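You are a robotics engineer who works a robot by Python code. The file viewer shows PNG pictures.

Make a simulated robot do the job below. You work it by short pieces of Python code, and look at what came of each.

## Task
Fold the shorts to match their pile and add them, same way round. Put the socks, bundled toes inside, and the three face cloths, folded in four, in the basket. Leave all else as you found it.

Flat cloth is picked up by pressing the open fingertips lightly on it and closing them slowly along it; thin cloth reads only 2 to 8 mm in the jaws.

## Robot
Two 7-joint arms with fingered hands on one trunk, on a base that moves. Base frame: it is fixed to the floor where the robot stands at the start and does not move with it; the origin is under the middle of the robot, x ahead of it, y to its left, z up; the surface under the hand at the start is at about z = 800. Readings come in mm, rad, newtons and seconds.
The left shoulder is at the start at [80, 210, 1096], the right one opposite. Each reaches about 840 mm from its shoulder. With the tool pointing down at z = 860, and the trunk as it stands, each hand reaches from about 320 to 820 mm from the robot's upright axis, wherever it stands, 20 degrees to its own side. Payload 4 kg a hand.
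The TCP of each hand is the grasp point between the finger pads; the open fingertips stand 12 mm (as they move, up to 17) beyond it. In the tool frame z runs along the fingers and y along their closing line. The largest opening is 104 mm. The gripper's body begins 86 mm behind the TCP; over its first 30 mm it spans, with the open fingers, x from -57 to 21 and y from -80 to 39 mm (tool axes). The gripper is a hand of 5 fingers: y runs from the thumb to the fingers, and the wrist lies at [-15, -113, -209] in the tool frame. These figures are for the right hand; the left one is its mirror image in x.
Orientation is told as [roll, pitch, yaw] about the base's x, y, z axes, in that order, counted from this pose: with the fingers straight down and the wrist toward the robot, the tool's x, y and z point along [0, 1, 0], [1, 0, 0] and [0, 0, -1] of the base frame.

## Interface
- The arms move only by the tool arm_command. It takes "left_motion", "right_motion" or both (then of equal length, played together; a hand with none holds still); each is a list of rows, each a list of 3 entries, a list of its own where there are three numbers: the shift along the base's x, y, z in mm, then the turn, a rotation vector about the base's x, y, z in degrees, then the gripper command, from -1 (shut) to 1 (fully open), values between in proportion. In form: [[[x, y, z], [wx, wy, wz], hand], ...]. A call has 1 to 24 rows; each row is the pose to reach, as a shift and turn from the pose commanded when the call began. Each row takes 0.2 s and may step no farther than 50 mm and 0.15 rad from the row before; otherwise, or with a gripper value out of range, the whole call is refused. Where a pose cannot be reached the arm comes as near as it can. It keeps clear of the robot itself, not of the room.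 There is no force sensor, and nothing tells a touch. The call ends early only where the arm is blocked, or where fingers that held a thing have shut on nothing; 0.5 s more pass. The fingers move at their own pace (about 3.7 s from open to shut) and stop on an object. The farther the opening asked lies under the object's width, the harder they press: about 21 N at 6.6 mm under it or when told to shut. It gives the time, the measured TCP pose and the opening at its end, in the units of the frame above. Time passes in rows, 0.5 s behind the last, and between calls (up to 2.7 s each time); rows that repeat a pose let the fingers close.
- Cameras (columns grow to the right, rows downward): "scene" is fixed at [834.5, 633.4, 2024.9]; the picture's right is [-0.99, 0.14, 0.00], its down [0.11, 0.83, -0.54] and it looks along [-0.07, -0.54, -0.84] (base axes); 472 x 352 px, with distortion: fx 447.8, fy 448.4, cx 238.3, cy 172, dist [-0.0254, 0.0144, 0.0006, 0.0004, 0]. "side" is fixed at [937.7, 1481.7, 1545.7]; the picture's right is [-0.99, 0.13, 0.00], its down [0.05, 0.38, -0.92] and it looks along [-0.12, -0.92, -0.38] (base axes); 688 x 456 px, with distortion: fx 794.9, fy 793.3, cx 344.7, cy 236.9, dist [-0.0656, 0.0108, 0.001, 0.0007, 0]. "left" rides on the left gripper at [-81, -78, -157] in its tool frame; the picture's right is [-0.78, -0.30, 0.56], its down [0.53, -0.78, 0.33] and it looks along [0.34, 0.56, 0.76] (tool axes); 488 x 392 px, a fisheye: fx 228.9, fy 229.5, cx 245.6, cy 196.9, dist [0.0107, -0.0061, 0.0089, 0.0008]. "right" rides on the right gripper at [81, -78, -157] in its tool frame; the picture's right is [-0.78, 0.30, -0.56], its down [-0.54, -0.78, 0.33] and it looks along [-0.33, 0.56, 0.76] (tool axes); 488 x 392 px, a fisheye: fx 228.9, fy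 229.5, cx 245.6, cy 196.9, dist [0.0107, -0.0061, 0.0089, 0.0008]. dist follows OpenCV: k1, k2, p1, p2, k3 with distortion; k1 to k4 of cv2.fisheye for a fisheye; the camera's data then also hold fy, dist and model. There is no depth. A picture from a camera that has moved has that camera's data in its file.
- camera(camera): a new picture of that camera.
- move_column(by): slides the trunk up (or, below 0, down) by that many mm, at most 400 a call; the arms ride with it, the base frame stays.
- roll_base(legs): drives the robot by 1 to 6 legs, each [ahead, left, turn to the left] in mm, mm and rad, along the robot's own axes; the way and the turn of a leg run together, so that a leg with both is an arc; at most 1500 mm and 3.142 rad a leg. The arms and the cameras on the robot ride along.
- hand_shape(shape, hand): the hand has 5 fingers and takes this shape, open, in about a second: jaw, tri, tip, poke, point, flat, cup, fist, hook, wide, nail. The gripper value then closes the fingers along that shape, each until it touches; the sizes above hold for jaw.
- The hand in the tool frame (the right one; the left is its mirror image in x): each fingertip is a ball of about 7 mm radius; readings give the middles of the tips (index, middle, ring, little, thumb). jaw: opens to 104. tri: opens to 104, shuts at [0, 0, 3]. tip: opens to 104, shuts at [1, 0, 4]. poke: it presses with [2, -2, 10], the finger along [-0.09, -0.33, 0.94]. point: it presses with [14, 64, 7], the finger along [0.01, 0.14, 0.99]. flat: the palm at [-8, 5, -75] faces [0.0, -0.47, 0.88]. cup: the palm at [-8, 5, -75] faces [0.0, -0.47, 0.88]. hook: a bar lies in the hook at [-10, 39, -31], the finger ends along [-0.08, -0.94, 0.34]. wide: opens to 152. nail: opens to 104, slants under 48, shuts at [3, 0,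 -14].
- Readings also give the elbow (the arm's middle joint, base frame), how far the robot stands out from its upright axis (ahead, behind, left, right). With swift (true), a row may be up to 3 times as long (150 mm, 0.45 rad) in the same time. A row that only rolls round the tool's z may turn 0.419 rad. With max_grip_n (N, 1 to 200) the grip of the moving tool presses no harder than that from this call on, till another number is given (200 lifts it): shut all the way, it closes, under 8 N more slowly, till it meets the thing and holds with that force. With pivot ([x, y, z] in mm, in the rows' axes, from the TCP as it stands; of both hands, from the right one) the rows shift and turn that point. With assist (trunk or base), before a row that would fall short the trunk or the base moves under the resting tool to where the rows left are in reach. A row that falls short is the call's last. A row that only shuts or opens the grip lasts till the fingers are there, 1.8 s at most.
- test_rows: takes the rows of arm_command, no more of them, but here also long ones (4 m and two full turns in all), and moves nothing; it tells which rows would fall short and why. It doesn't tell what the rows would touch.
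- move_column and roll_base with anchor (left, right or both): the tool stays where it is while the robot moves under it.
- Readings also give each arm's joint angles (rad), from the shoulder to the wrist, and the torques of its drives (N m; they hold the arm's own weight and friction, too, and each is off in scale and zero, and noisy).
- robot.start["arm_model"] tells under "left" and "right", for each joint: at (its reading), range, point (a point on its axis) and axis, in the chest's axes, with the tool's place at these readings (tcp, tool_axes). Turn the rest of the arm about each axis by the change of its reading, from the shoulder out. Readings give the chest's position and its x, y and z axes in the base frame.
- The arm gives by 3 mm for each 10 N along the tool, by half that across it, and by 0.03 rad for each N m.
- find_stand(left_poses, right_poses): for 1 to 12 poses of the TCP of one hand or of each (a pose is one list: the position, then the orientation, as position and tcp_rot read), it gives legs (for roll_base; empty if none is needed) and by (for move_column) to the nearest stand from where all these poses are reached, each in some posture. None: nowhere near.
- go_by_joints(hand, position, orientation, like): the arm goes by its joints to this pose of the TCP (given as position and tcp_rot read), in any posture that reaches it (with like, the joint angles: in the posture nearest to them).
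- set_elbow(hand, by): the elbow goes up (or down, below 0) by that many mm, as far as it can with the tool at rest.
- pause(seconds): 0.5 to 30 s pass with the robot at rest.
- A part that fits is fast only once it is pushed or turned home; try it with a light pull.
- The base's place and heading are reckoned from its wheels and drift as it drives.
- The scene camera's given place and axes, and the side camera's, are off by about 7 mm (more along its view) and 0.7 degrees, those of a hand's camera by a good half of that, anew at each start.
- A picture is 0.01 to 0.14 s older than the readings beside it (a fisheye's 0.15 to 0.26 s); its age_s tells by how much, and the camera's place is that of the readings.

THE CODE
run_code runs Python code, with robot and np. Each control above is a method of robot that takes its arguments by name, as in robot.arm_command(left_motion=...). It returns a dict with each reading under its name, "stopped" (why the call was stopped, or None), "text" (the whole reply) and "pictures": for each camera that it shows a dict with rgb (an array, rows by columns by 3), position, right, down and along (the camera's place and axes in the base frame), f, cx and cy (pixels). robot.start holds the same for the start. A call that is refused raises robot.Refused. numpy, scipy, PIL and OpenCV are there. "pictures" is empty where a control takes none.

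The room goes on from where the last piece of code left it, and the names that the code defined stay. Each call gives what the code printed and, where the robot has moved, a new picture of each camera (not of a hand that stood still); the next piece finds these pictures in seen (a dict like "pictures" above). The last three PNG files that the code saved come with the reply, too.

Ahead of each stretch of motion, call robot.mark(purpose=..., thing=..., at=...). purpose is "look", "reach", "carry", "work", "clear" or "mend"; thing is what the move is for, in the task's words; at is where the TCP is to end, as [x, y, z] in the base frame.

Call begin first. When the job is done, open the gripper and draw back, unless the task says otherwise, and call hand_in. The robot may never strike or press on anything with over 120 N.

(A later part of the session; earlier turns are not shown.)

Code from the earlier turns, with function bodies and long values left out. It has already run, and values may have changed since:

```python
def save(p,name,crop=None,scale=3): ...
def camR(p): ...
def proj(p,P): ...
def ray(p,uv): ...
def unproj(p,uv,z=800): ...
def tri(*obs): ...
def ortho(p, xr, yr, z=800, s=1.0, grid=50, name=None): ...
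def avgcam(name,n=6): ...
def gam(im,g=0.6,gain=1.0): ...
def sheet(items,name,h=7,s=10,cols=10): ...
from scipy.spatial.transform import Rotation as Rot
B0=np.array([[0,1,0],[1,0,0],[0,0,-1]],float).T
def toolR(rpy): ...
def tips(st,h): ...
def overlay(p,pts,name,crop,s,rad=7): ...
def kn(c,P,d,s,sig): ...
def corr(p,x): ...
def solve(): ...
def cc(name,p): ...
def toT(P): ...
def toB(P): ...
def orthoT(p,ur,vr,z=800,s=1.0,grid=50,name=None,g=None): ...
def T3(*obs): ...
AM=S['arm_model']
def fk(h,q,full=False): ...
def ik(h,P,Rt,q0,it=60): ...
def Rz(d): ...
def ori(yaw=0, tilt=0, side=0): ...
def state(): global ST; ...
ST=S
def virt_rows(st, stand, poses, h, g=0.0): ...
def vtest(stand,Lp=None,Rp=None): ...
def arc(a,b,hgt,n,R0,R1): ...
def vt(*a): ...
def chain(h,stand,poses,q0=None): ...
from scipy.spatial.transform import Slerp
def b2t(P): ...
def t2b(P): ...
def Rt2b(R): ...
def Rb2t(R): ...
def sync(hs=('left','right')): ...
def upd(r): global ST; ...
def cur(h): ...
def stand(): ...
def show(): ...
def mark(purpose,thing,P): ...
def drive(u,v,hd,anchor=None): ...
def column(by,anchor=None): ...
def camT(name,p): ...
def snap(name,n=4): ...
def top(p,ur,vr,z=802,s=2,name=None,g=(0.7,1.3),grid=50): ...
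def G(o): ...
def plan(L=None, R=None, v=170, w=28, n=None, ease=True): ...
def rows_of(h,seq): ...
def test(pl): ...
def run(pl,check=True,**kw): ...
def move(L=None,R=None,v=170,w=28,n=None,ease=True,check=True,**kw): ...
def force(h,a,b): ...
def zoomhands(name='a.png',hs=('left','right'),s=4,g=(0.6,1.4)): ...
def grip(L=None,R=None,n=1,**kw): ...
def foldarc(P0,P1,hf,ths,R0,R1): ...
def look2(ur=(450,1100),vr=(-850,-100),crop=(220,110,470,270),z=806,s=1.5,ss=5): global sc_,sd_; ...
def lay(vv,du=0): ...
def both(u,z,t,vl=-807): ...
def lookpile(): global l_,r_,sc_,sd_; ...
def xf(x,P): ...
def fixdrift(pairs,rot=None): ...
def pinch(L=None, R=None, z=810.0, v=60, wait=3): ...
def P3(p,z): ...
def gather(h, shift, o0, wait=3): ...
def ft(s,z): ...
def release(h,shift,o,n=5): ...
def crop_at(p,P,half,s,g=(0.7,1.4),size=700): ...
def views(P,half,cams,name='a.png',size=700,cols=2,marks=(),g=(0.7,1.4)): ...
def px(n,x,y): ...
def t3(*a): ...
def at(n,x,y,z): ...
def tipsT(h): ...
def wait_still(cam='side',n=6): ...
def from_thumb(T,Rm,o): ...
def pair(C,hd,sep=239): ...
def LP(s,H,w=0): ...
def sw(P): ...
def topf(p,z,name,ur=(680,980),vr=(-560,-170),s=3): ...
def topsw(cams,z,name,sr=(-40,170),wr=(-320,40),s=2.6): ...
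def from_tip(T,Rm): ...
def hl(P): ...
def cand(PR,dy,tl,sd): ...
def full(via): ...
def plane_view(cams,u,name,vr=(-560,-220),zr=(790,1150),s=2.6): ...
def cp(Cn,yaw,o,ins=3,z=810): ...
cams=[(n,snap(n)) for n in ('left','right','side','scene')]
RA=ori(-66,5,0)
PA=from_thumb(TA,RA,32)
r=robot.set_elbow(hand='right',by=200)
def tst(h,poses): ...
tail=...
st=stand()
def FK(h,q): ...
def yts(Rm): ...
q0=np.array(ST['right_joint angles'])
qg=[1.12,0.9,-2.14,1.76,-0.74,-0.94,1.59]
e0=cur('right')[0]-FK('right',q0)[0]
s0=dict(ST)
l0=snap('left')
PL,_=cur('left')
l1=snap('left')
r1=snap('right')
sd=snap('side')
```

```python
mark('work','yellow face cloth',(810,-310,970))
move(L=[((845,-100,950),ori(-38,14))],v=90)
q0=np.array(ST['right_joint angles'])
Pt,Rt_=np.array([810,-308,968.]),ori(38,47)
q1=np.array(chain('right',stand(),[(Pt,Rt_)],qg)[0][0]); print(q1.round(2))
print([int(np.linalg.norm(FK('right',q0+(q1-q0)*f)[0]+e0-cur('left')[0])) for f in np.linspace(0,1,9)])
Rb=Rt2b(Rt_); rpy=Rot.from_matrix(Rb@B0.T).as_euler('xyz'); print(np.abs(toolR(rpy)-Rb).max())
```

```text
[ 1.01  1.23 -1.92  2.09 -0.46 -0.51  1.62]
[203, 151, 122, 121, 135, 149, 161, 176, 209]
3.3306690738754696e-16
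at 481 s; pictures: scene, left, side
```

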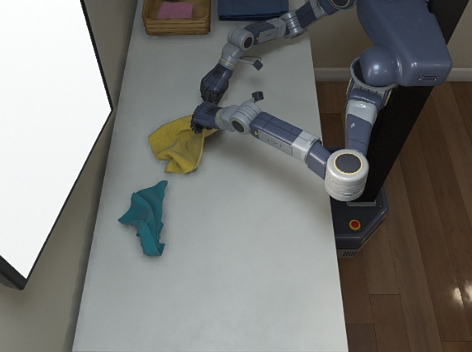

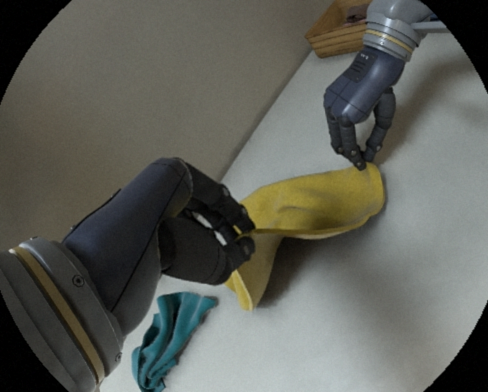

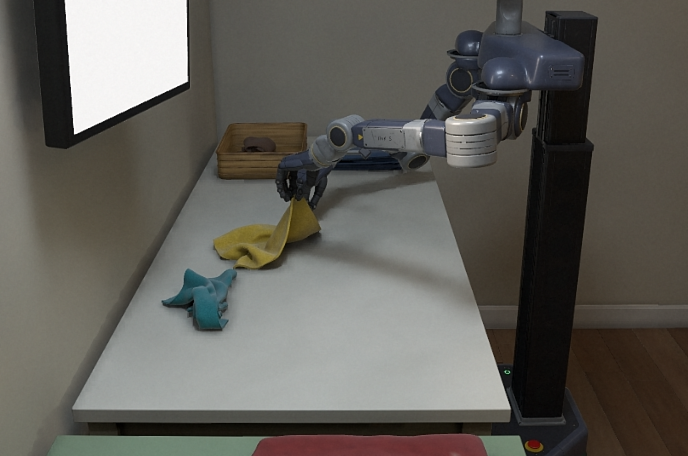

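```python
mark('work','yellow face cloth',Pt)
r=robot.go_by_joints(hand='right',position=[float(a) for a in t2b(Pt)],orientation=[float(a) for a in rpy],like=[float(a) for a in q1]); upd(r); sync(['right']); print(r['stopped']); show()
print(tst('right',tail))
cams=[(n,snap(n)) for n in ('left','right','side','scene')]
views((860,-190,890),170,cams,'a.png',size=700)
```

```text
Traceback (most recent call last):
  File "code175", line 2, in <module>
    r=robot.go_by_joints(hand='right',position=[float(a) for a in t2b(Pt)],orientation=[float(a) for a in rpy],like=[float(a) for a in q1]); upd(r); sync(['right']); print(r['stopped']); show()
Refused: it found no way there; nothing moved
at 481 s; pictures: scene, side
```

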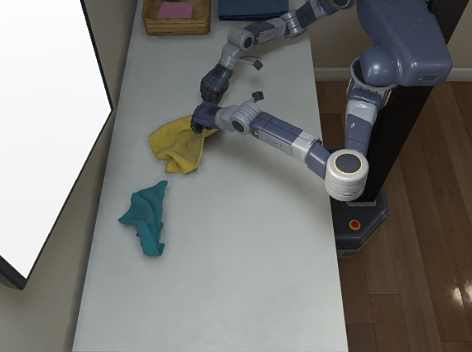

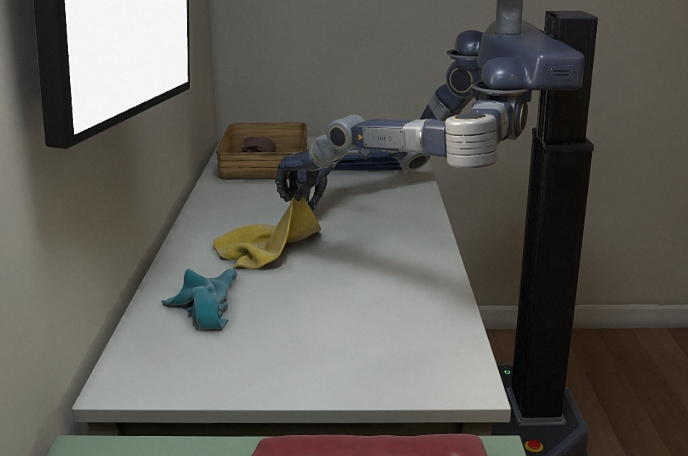

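```python
def track(h,q,poses,n=8):
    st=stand(); P0,R0,_=FK(h,q); out=[]
    for P1,R1 in poses:
        sl=Slerp([0,1],Rot.from_matrix([R0,R1]))
        seq=[(P0+(np.array(P1)-P0)*f,sl(f).as_matrix()) for f in np.arange(1,n+1)/n]
        res=chain(h,st,seq,q); q=res[-1][0]; out.append((q,res[-1][1])); P0,R0=np.array(P1,float),R1
    return out
def swivel(h,q,sign=1,steps=200):
    rg=np.array(AM[h]['range']); P,R=fk(h,q); out=[]; prev=None
    for i in range(steps):
        p,_,pts,axs=fk(h,q,True); J=np.vstack([np.cross(axs,p-pts).T/300,axs.T]); nv=np.linalg.svd(J)[2][-1]
        if prev is None:
            dz=fk(h,q+nv*1e-3,True)[2][3][2]-pts[3][2]; nv=nv*np.sign(dz)*sign
        elif nv@prev<0: nv=-nv
        prev=nv; q=q+nv*0.04
        if ((q<rg[:,0]+.02)|(q>rg[:,1]-.02)).any(): break
        q=ik(h,P,R,q,5)[0]; out.append((q.copy(),FK(h,q)[2][3]))
    return out
for yw,tl in ((52,45),(65,45),(65,55),(75,35),(75,50),(50,60),(60,65)):
    q,e=track('right',q0-[0,0,0,0,0,0,0.02],[((812,-300,935),ori(yw,tl))])[0]
    sv=swivel('right',q); print(yw,tl,q.round(2),round(e,1),len(sv),'max q7',round(max([s[0][6] for s in sv]+[0]),2))
    for s in sv[::max(1,len(sv)//4)][1:]: print('      ',s[0].round(2),s[1].round())
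```

```text
52 45 [ 1.05  0.37 -1.27  1.9  -1.94  0.76  2.4 ] 0.0 32 max q7 2.96
       [ 1.13  0.55 -1.48  1.9  -1.88  0.59  2.5 ] [ 452. -644.  894.]
       [ 1.14  0.74 -1.62  1.9  -1.84  0.41  2.61] [ 470. -687.  930.]
       [ 1.11  0.92 -1.73  1.9  -1.86  0.23  2.77] [ 492. -719.  971.]
65 45 [ 0.91  0.51 -1.12  1.73 -1.57  0.92  2.16] 0.0 116 max q7 2.16
       [ 1.04  1.02 -1.67  1.73 -0.9   0.43  1.89] [ 517. -726.  996.]
       [ 0.98  1.28 -1.87  1.73 -0.04  0.3   1.21] [ 549. -745. 1071.]
       [ 0.88  1.51 -2.07  1.73  0.83  0.4   0.53] [ 581. -736. 1144.]
65 55 [ 0.96  0.4  -1.11  1.67 -1.36  0.92  1.88] 0.0 106 max q7 1.87
       [ 1.1   0.81 -1.63  1.67 -0.73  0.55  1.56] [ 484. -699.  945.]
       [ 1.04  1.09 -1.86  1.67  0.04  0.45  0.99] [ 523. -736. 1019.]
       [ 0.92  1.37 -2.09  1.67  0.81  0.57  0.42] [ 569. -739. 1101.]
       [ 0.61  1.72 -2.51  1.67  1.44  0.99  0.15] [ 637. -671. 1211.]
75 35 [ 0.76  0.72 -1.04  1.62 -1.53  1.1   2.22] 0.0 101 max q7 2.22
       [ 0.9   1.16 -1.57  1.62 -0.96  0.66  2.03] [ 559. -722. 1032.]
       [ 0.85  1.48 -1.87  1.62 -0.23  0.48  1.54] [ 586. -731. 1129.]
       [ 0.74  1.72 -2.13  1.62  0.51  0.52  0.99] [ 609. -705. 1206.]
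       [ 0.49  1.98 -2.54  1.62  1.17  0.79  0.6 ] [ 634. -628. 1285.]
75 50 [ 0.81  0.56 -1.02  1.55 -1.29  1.07  1.9 ] 0.0 94 max q7 1.9
       [ 0.97  0.92 -1.53  1.55 -0.74  0.75  1.65] [ 521. -703.  970.]
       [ 0.94  1.23 -1.83  1.55 -0.07  0.62  1.21] [ 557. -734. 1055.]
       [ 0.82  1.5  -2.11  1.55  0.6   0.7   0.74] [ 596. -724. 1140.]
       [ 0.57  1.77 -2.51  1.55  1.19  0.99  0.43] [ 641. -659. 1228.]
50 60 [ 1.37  0.07 -1.43  1.81 -1.58  0.78  1.81] 0.1 133 max q7 1.81
       [ 1.3   0.62 -1.8   1.81 -0.75  0.27  1.38] [ 432. -672.  909.]
       [ 1.21  0.81 -1.9   1.81  0.23  0.21  0.54] [ 464. -710.  949.]
       [ 1.07  1.1  -2.06  1.81  1.2   0.43 -0.22] [ 520. -740. 1023.]
       [ 0.59  1.64 -2.54  1.81  1.83  1.14 -0.27] [ 644. -667. 1188.]
60 65 [ 1.06  0.23 -1.16  1.64 -1.21  0.89  1.61] 0.0 103 max q7 1.61
       [ 1.21  0.61 -1.66  1.64 -0.6   0.59  1.27] [ 446. -663.  905.]
       [ 1.12  0.9  -1.87  1.64  0.15  0.52  0.72] [ 489. -717.  968.]
       [ 0.97  1.2  -2.11  1.64  0.88  0.69  0.22] [ 550. -737. 1051.]
       [ 0.65  1.55 -2.49  1.64  1.47  1.13 -0.01] [ 634. -684. 1162.]
at 481 s; pictures: none, as the robot has not moved
```

```python
Pt=np.array([815,-305,985.])
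mark('work','yellow face cloth',Pt)
pl=plan(R=[(Pt,ori(64,46))],L=[((838,-102,985),ori(-32,16))],v=100,w=24); print(test(pl)); run(pl); show()
r=robot.set_elbow(hand='right',by=190); upd(r); show()
print(tst('right',tail))
cams=[(n,snap(n)) for n in ('left','right','side','scene')]
views((860,-190,900),170,cams,'a.png',size=700)
```

```text
every row is in reach
left tcp [ 837.3 -102.   985.2] err [-0.7  0.   0.2] open 5.3 elbow [ 489.  208. 1192.] q [ 1.19  1.72 -1.64  1.92  1.45 -0.55  0.3 ] tq [ 1.31  9.35  5.24 -1.   -0.21  0.98  0.28]
right tcp [ 814.9 -305.3  984.7] err [-0.1 -0.3 -0.3] open 1.0 elbow [ 494. -614.  885.] q [ 0.82  0.55 -0.96  1.82 -1.65  0.98  2.34] tq [ 0.06  6.3   1.71  4.51  0.84 -0.96  0.06]
stand [ 322.1 -287.     0.6 1145.9] t 483.5
left tcp [ 837.4 -102.2  985.2] err [-0.6 -0.2  0.2] open 5.3 elbow [ 489.  208. 1192.] q [ 1.19  1.72 -1.64  1.92  1.45 -0.55  0.3 ] tq [ 1.38  9.41  5.42 -0.78 -0.21  0.98  0.31]
right tcp [ 815.1 -305.5  984.5] err [ 0.1 -0.5 -0.5] open 1.0 elbow [ 538. -752. 1068.] q [ 1.03  1.29 -1.73  1.82 -0.46  0.28  1.69] tq [0.76 8.12 5.71 2.28 0.37 0.   0.17]
stand [ 322.1 -287.     0.6 1146.6] t 485.6
every row is in reach
at 486 s; pictures: scene, right, left, side, a.png
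```

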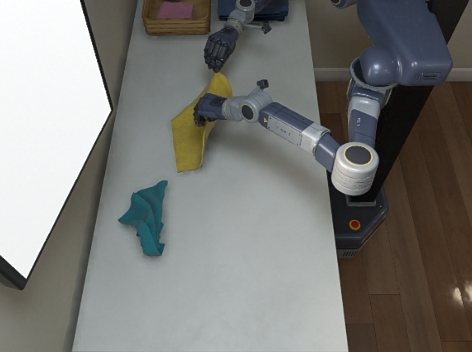

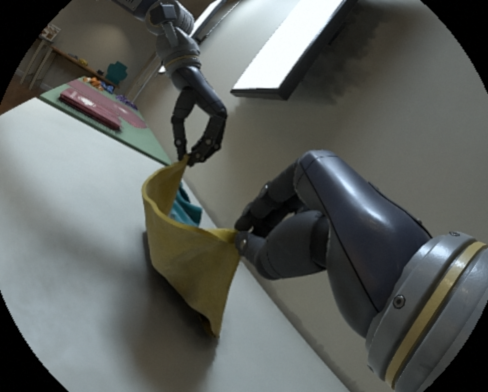

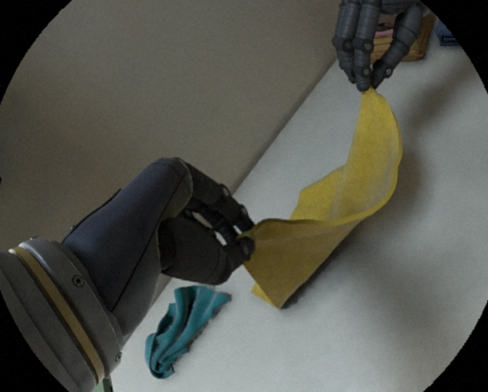

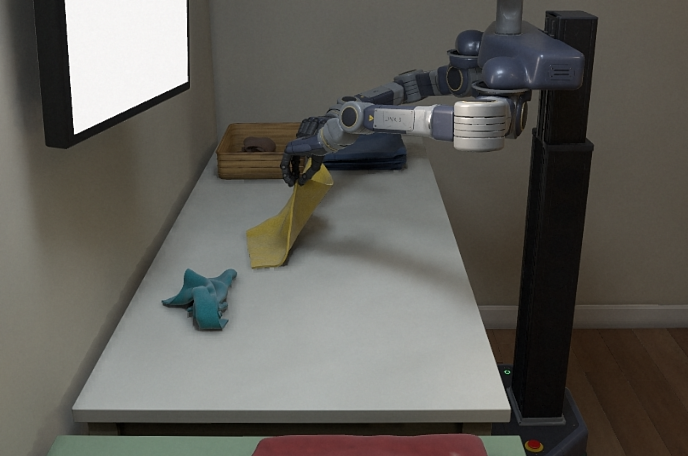

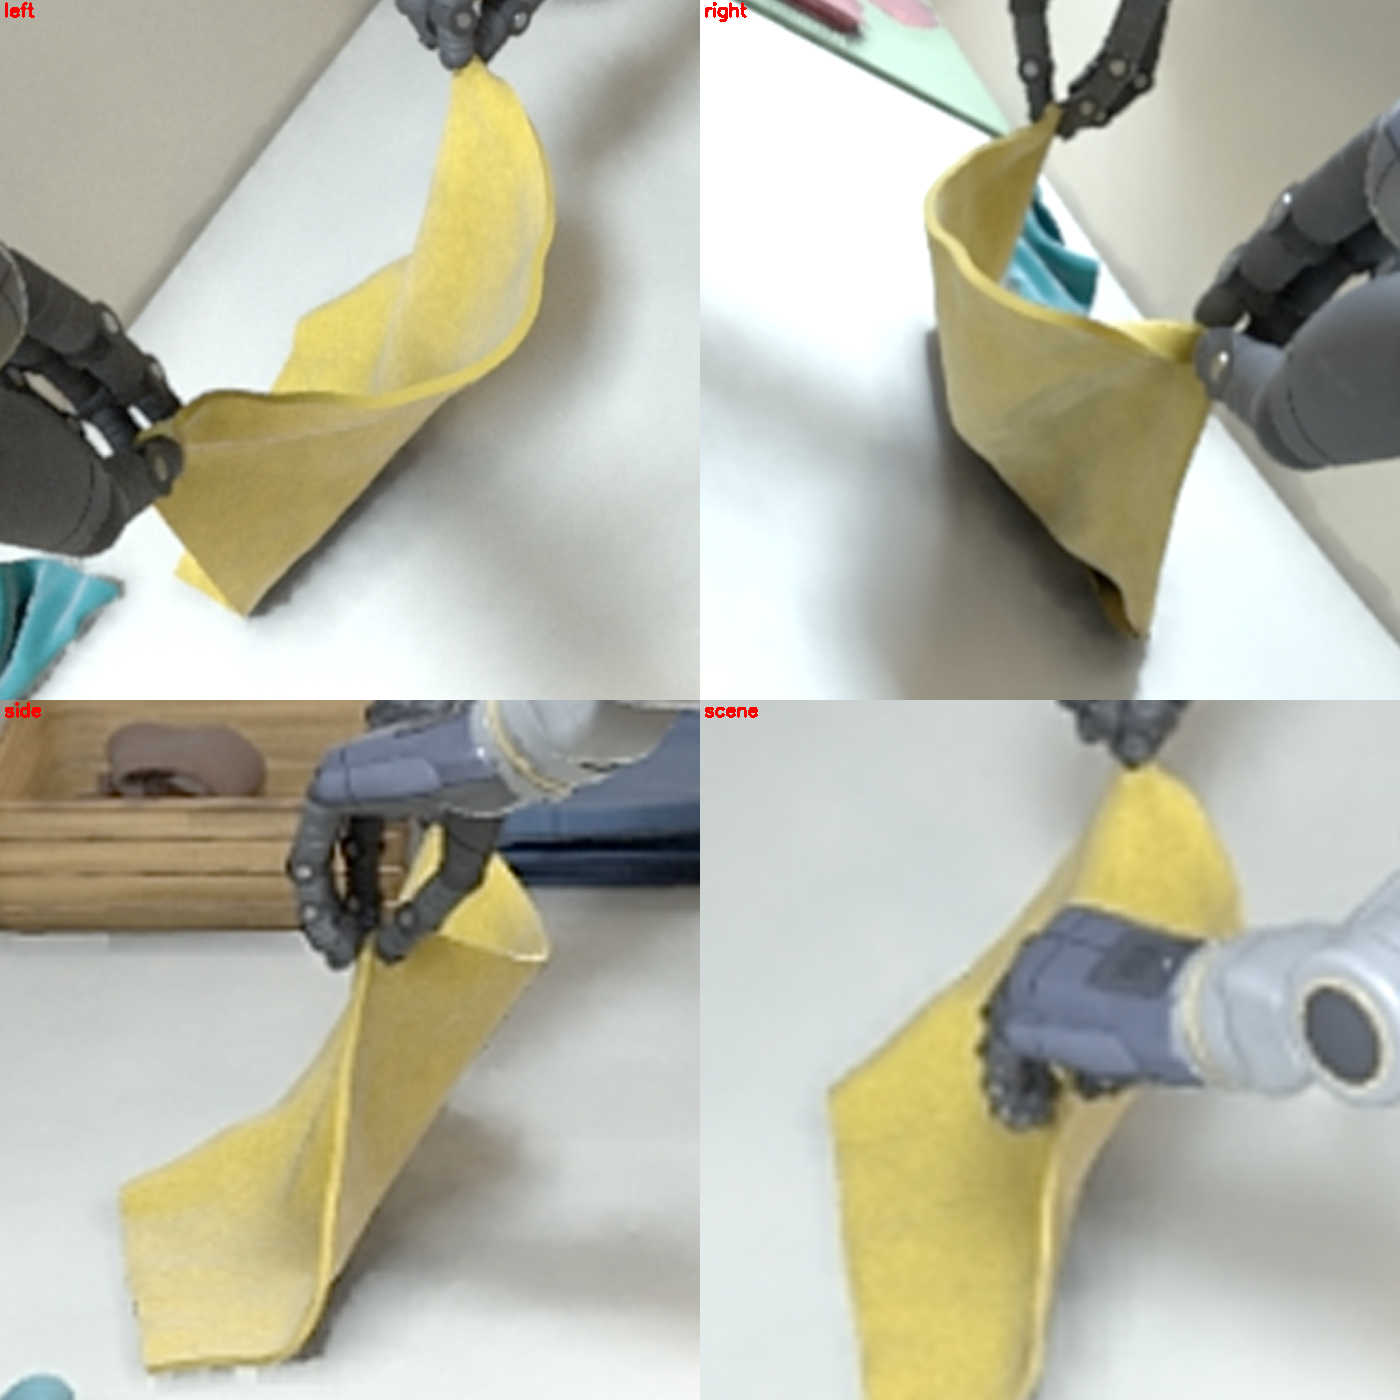

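```python
O=np.array([785,-162,803.])
Lw=[((818,-128,1050),ori(-21,18,-6)),((788,-162,1108),ori(-10,20,-12))]
Rw=[((803,-358,1050),ori(37,35,6)),((788,-410,1108),ori(10,20,12))]
pl=plan(L=Lw,R=Rw,v=110,w=24); print(len(pl['left']),[round(np.linalg.norm(a[0]-b[0])) for a,b in zip(pl['left'],pl['right'])])
mark('work','yellow face cloth',Rw[-1][0]); run(pl); show()
cams=[(n,snap(n)) for n in ('left','right','side','scene')]
views((790,-285,970),190,cams,'a.png',size=750)
plane_view(cams[:2],790,'b.png',vr=(-450,-120))
```

```text
13 [207, 213, 218, 222, 227, 230, 234, 237, 240, 243, 246, 247, 248]
left tcp [ 787.8 -162.4 1108.2] err [-0.2 -0.4  0.2] open 5.0 elbow [ 518.  198. 1189.] q [ 1.09  1.74 -1.13  2.15  1.24 -1.11  1.08] tq [ 1.74  8.48  4.   -2.21 -0.82  0.76  0.22]
right tcp [ 788.4 -411.  1108.1] err [ 0.4 -1.   0.1] open 1.3 elbow [ 513. -771. 1195.] q [ 1.14  1.76 -1.13  2.16  1.26 -1.07  1.09] tq [ 0.44  7.84  3.7  -2.54 -0.82  0.97  0.1 ]
stand [ 322.1 -287.     0.6 1146.5] t 490.1
at 492 s; pictures: scene, right, left, side, a.png, b.png
```

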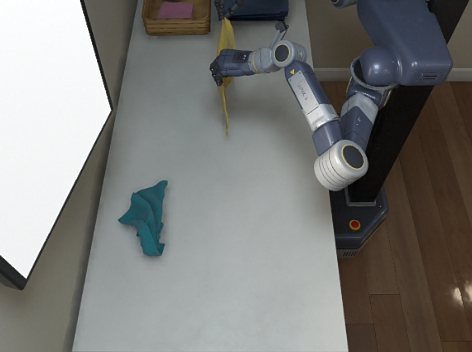

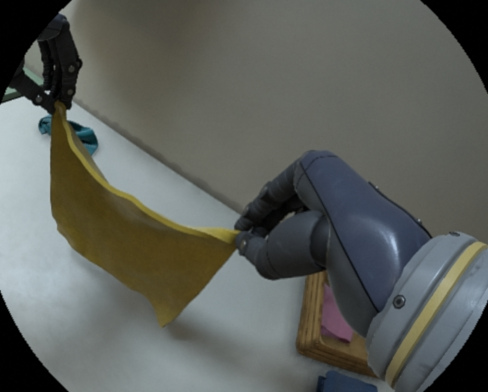

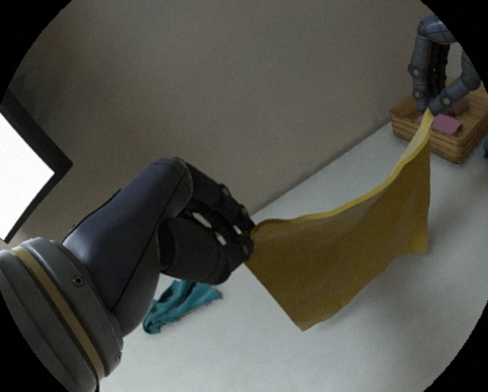

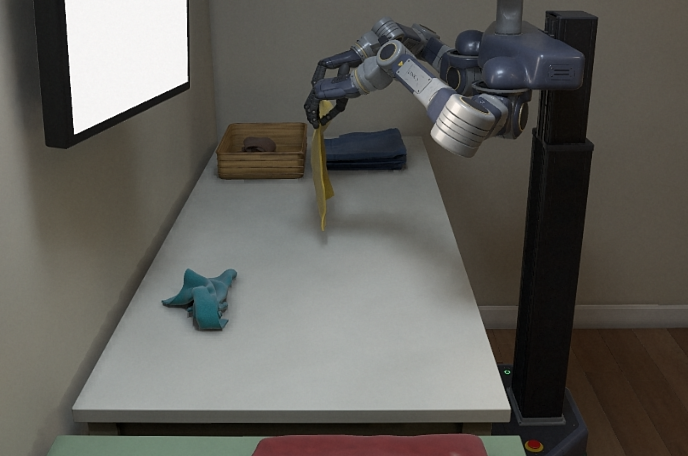

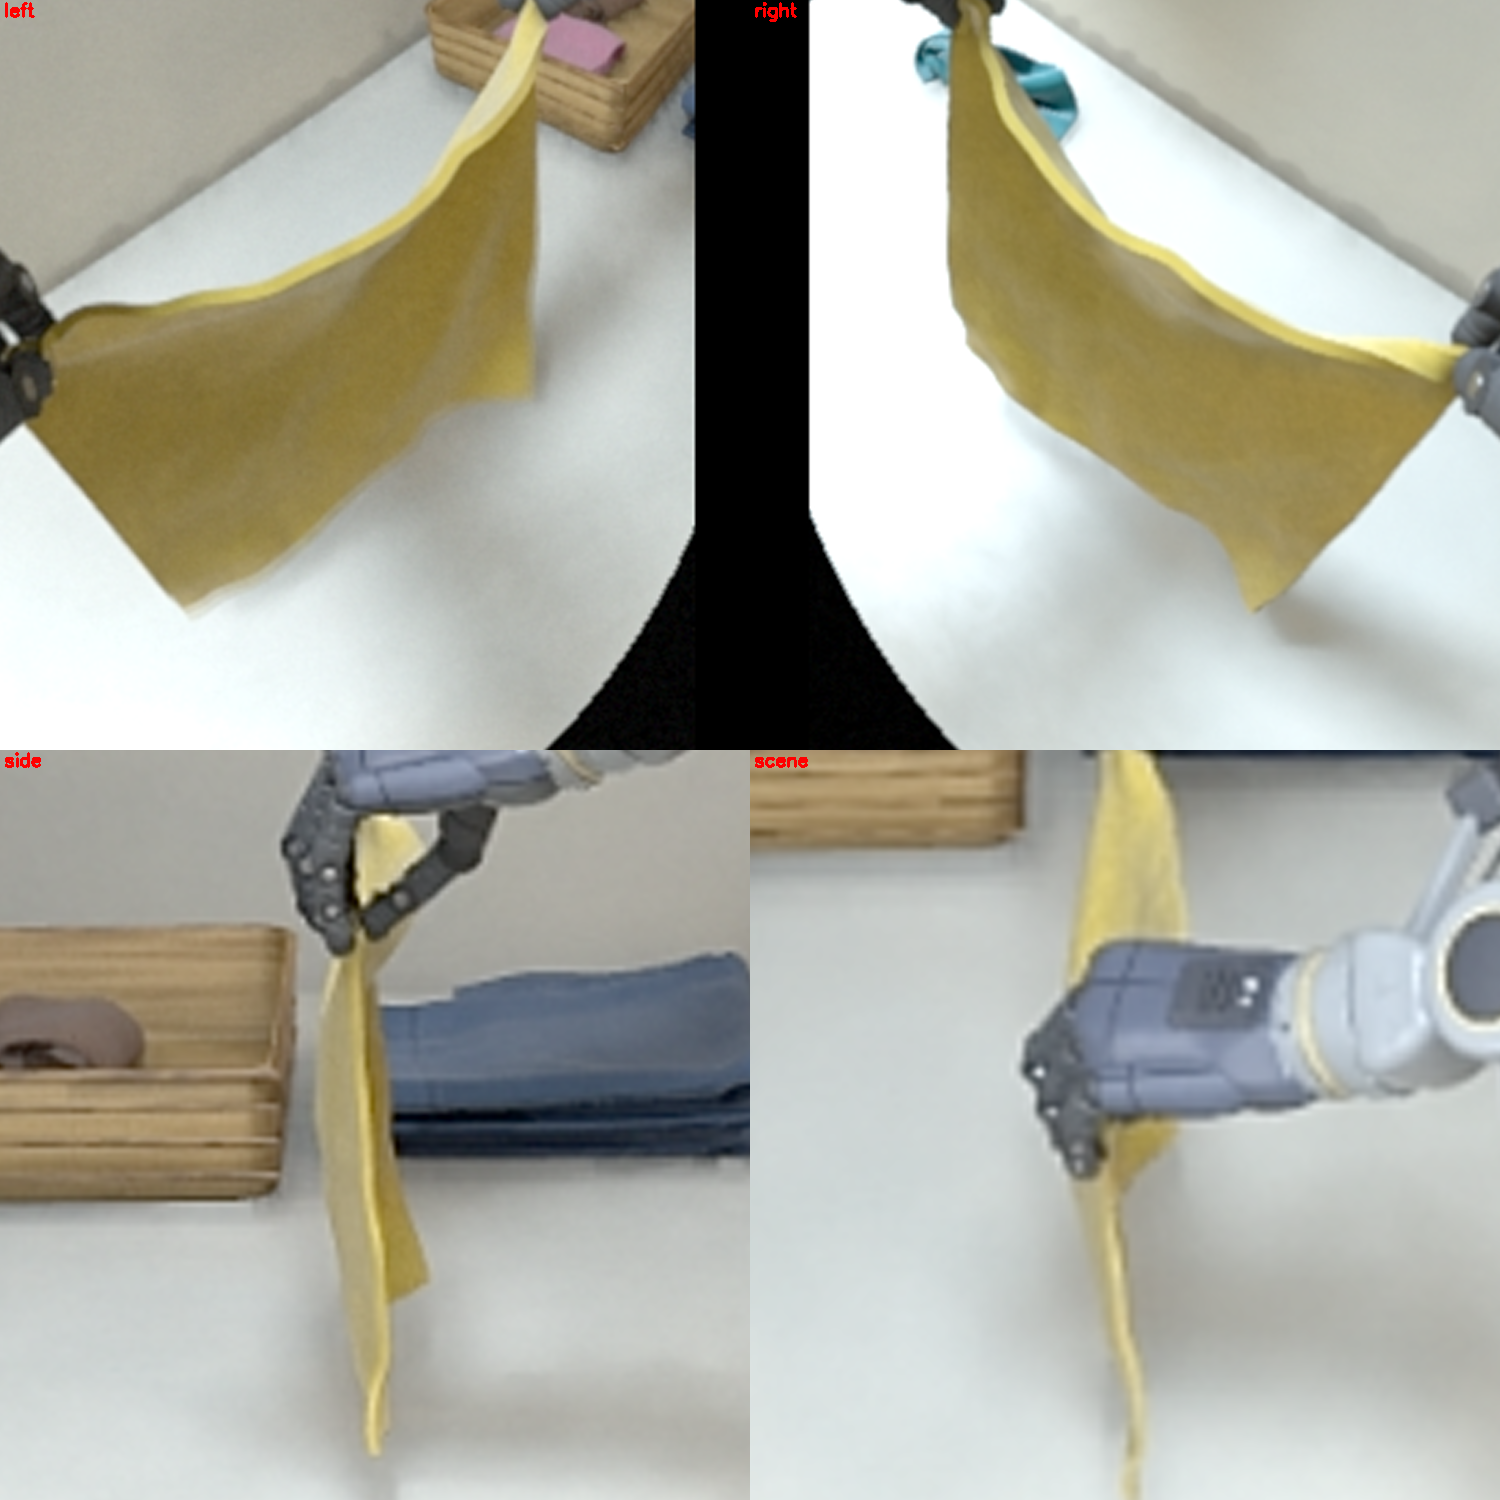

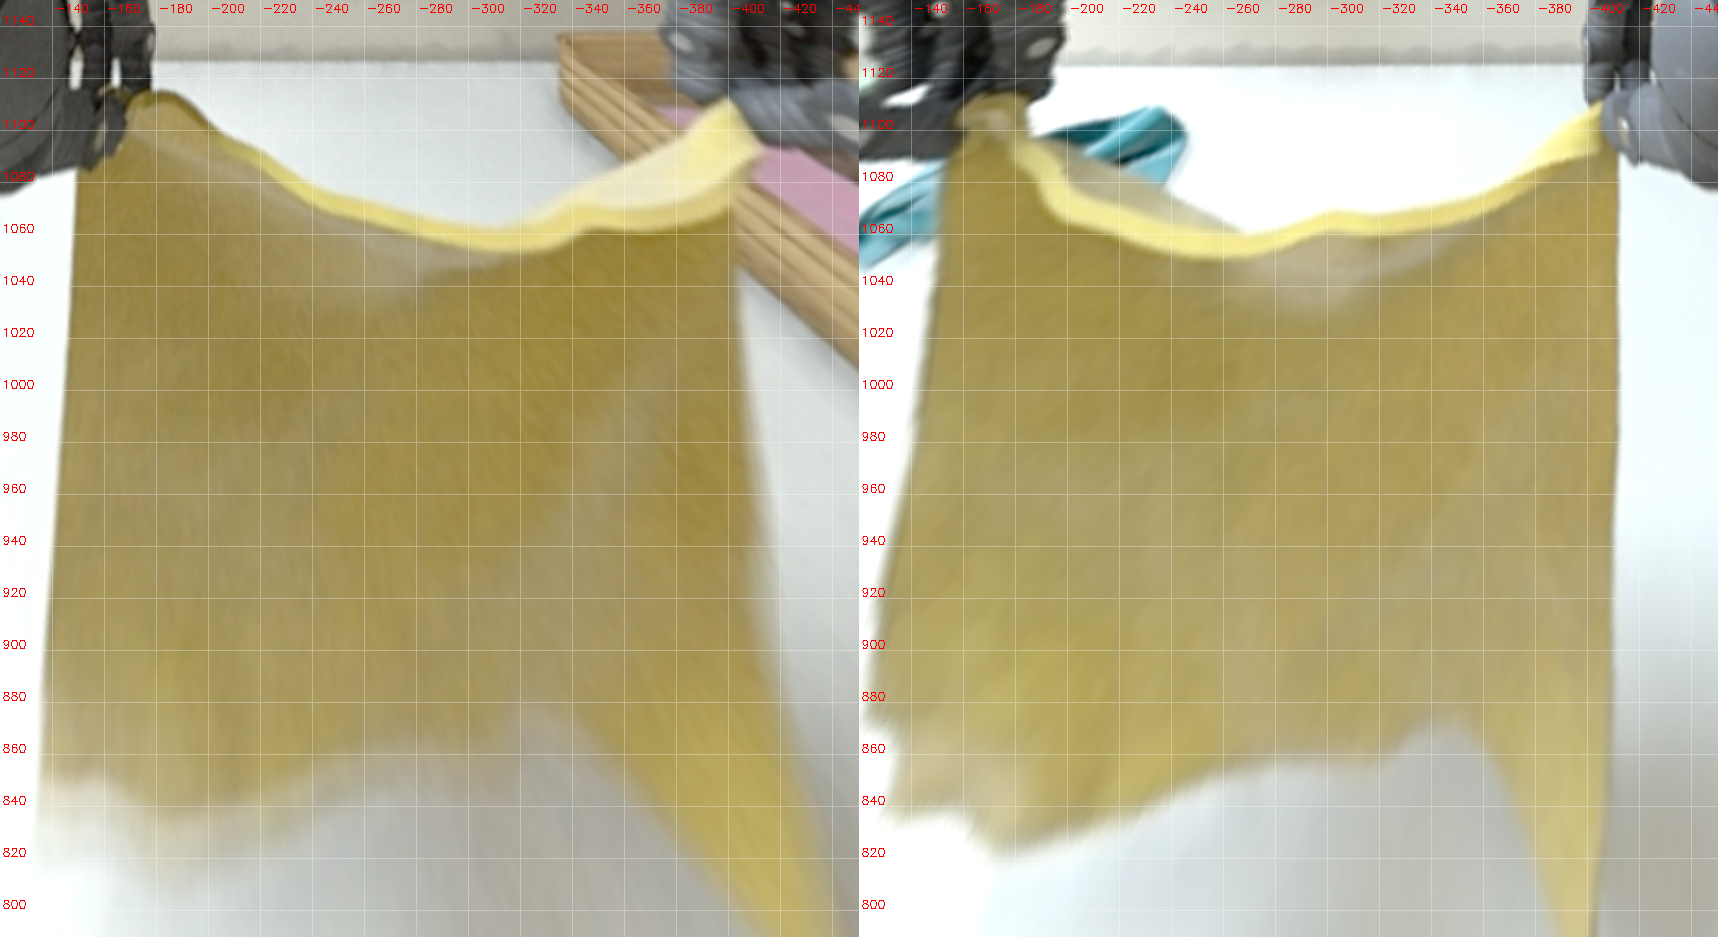

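```python
BL=t3(('left',188,612),('side',373,1455)); BR=t3(('left',533,397),('right',1257,610),('side',430,1283)); print(BL,BR,np.linalg.norm(BL[0]-BR[0]))
print(np.array(tipsT('left')).round(1)[[0,4]],np.array(tipsT('right')).round(1)[[0,4]])
```

```text
(array([ 787.2, -137. ,  849.4]), [0.9, 0.9]) (array([ 766. , -399.7,  845. ]), [4.5, 5.3, 0.8]) 263.59076235710535
[[ 798.2 -170.6 1109.3]
 [ 785.3 -161.9 1106.8]] [[ 799.8 -405.6 1107.7]
 [ 787.8 -412.7 1107.3]]
at 492 s; pictures: none, as the robot has not moved
```

```python
path=[(8,269,-251),(32,253,-253),(66,224,-254),(150,140,-254),(170,120,-254)]
Lw=[(LP(s,H,1),ori(-10+6*i/4,20,-12+6*i/4)) for i,(s,H,w) in enumerate(path)]; Rw=[(LP(s,H,w),ori(10-6*i/4,20,12-6*i/4)) for i,(s,H,w) in enumerate(path)]
mark('work','yellow face cloth',Rw[-1][0])
move(L=Lw,R=Rw,v=90); show()
cams=[(n,snap(n)) for n in ('scene','side','left','right')]
views(LP(110,50,-128),200,cams,'a.png',size=700)
topsw(cams,802,'b.png',sr=(-10,210))
```

```text
left tcp [ 955.1 -161.3  923.2] err [ 0.1 -0.3  0.2] open 4.0 elbow [ 607.  135. 1089.] q [ 0.71  1.38 -1.62  1.61  0.55 -0.87  1.18] tq [ 1.37 11.6   5.6   0.92 -0.92  0.52  0.32]
right tcp [ 955.2 -416.5  922.4] err [ 0.2 -0.5 -0.6] open 1.3 elbow [ 606. -711. 1093.] q [ 0.76  1.39 -1.64  1.64  0.54 -0.85  1.2 ] tq [ 0.75 11.71  5.24  0.63 -0.7   0.71  0.07]
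stand [ 322.1 -287.     0.6 1145.7] t 496.1
at 496 s; pictures: scene, right, left, side, a.png, b.png
```

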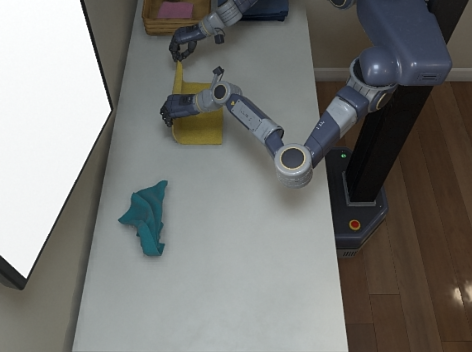

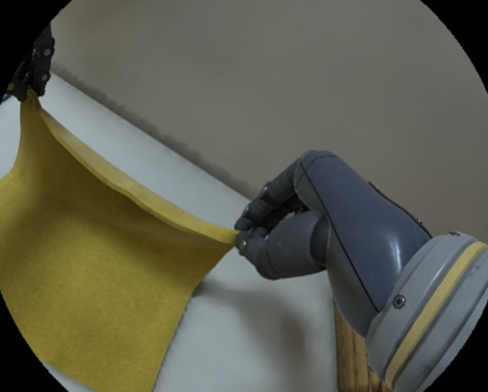

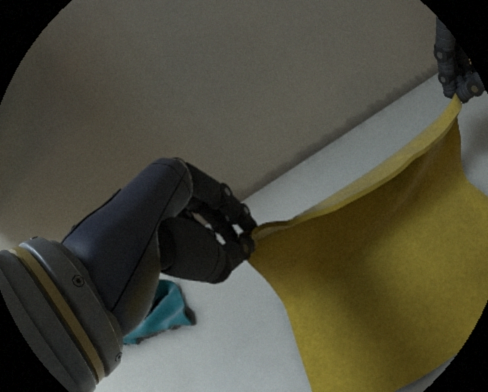

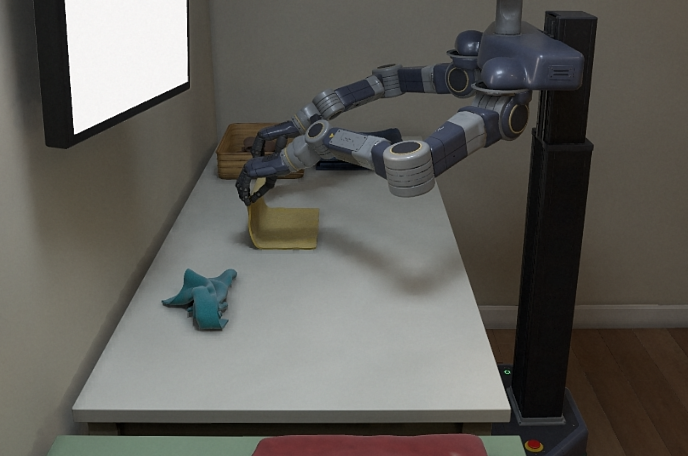

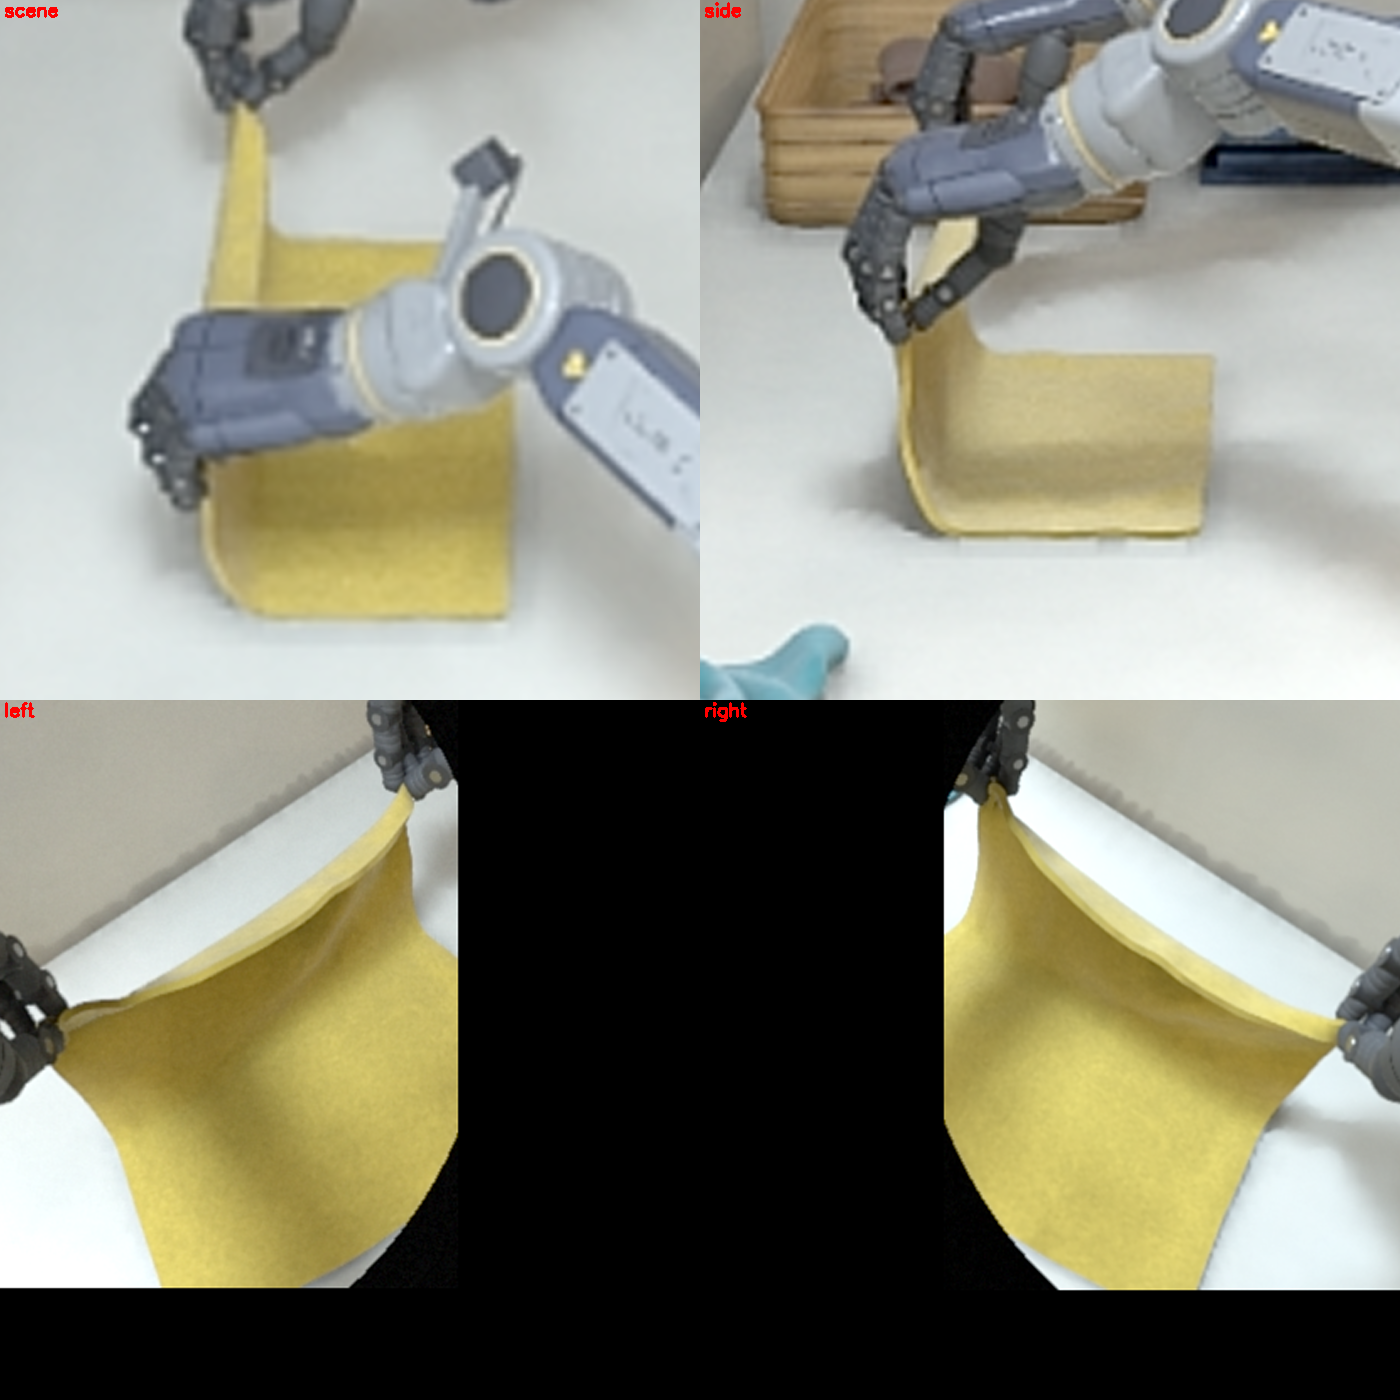

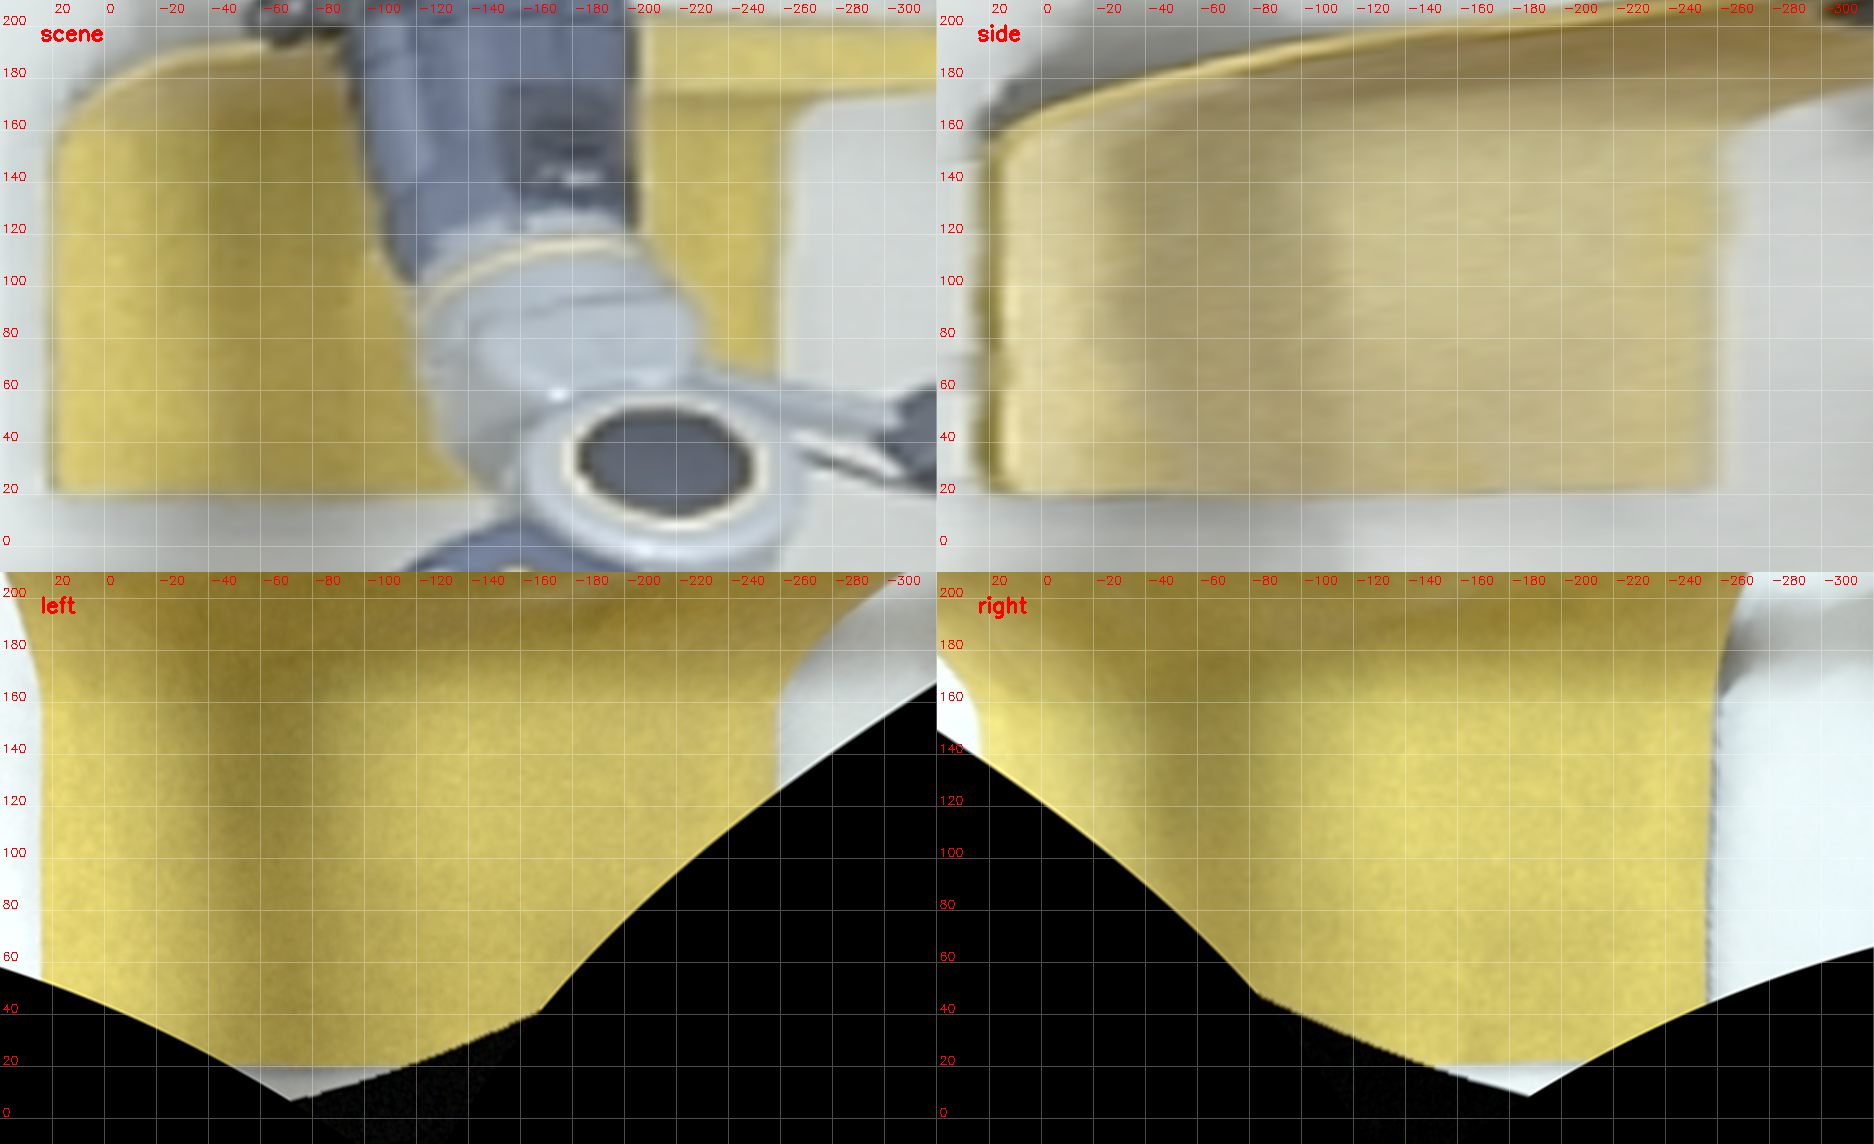

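```python
path=[(145,119,22),(97,74,28),(65,39,33),(56,27,35)]
Lw=[(LP(s,H,3+i),ori(-3,t,-3*(i==0))) for i,(s,H,t) in enumerate(path)]; Rw=[(LP(s+1,H,-254),ori(4,t,3*(i==0))) for i,(s,H,t) in enumerate(path)]
mark('work','yellow face cloth',Rw[-1][0])
move(L=Lw,R=Rw,v=85); show()
cams=[(n,snap(n)) for n in ('scene','side','left','right')]
views(LP(85,10,-120),190,cams,'a.png',size=700)
topsw(cams,806,'b.png',sr=(-10,190))
```

```text
left tcp [ 840.4 -155.6  830.3] err [-0.6  0.4  0.3] open 2.3 elbow [520. 147. 984.] q [ 0.99  0.97 -2.1   1.91 -0.51 -1.07  1.63] tq [ 2.31  7.8   3.78  3.5  -1.26 -0.3   0.28]
right tcp [ 841.9 -416.2  829.8] err [-0.1 -0.2 -0.2] open 1.3 elbow [ 515. -721.  981.] q [ 1.05  0.96 -2.11  1.92 -0.52 -1.03  1.61] tq [ 0.72  7.42  4.13  4.06 -1.07 -0.18  0.05]
stand [ 322.1 -287.     0.6 1145.7] t 499.8
at 500 s; pictures: scene, right, left, side, a.png, b.png
```

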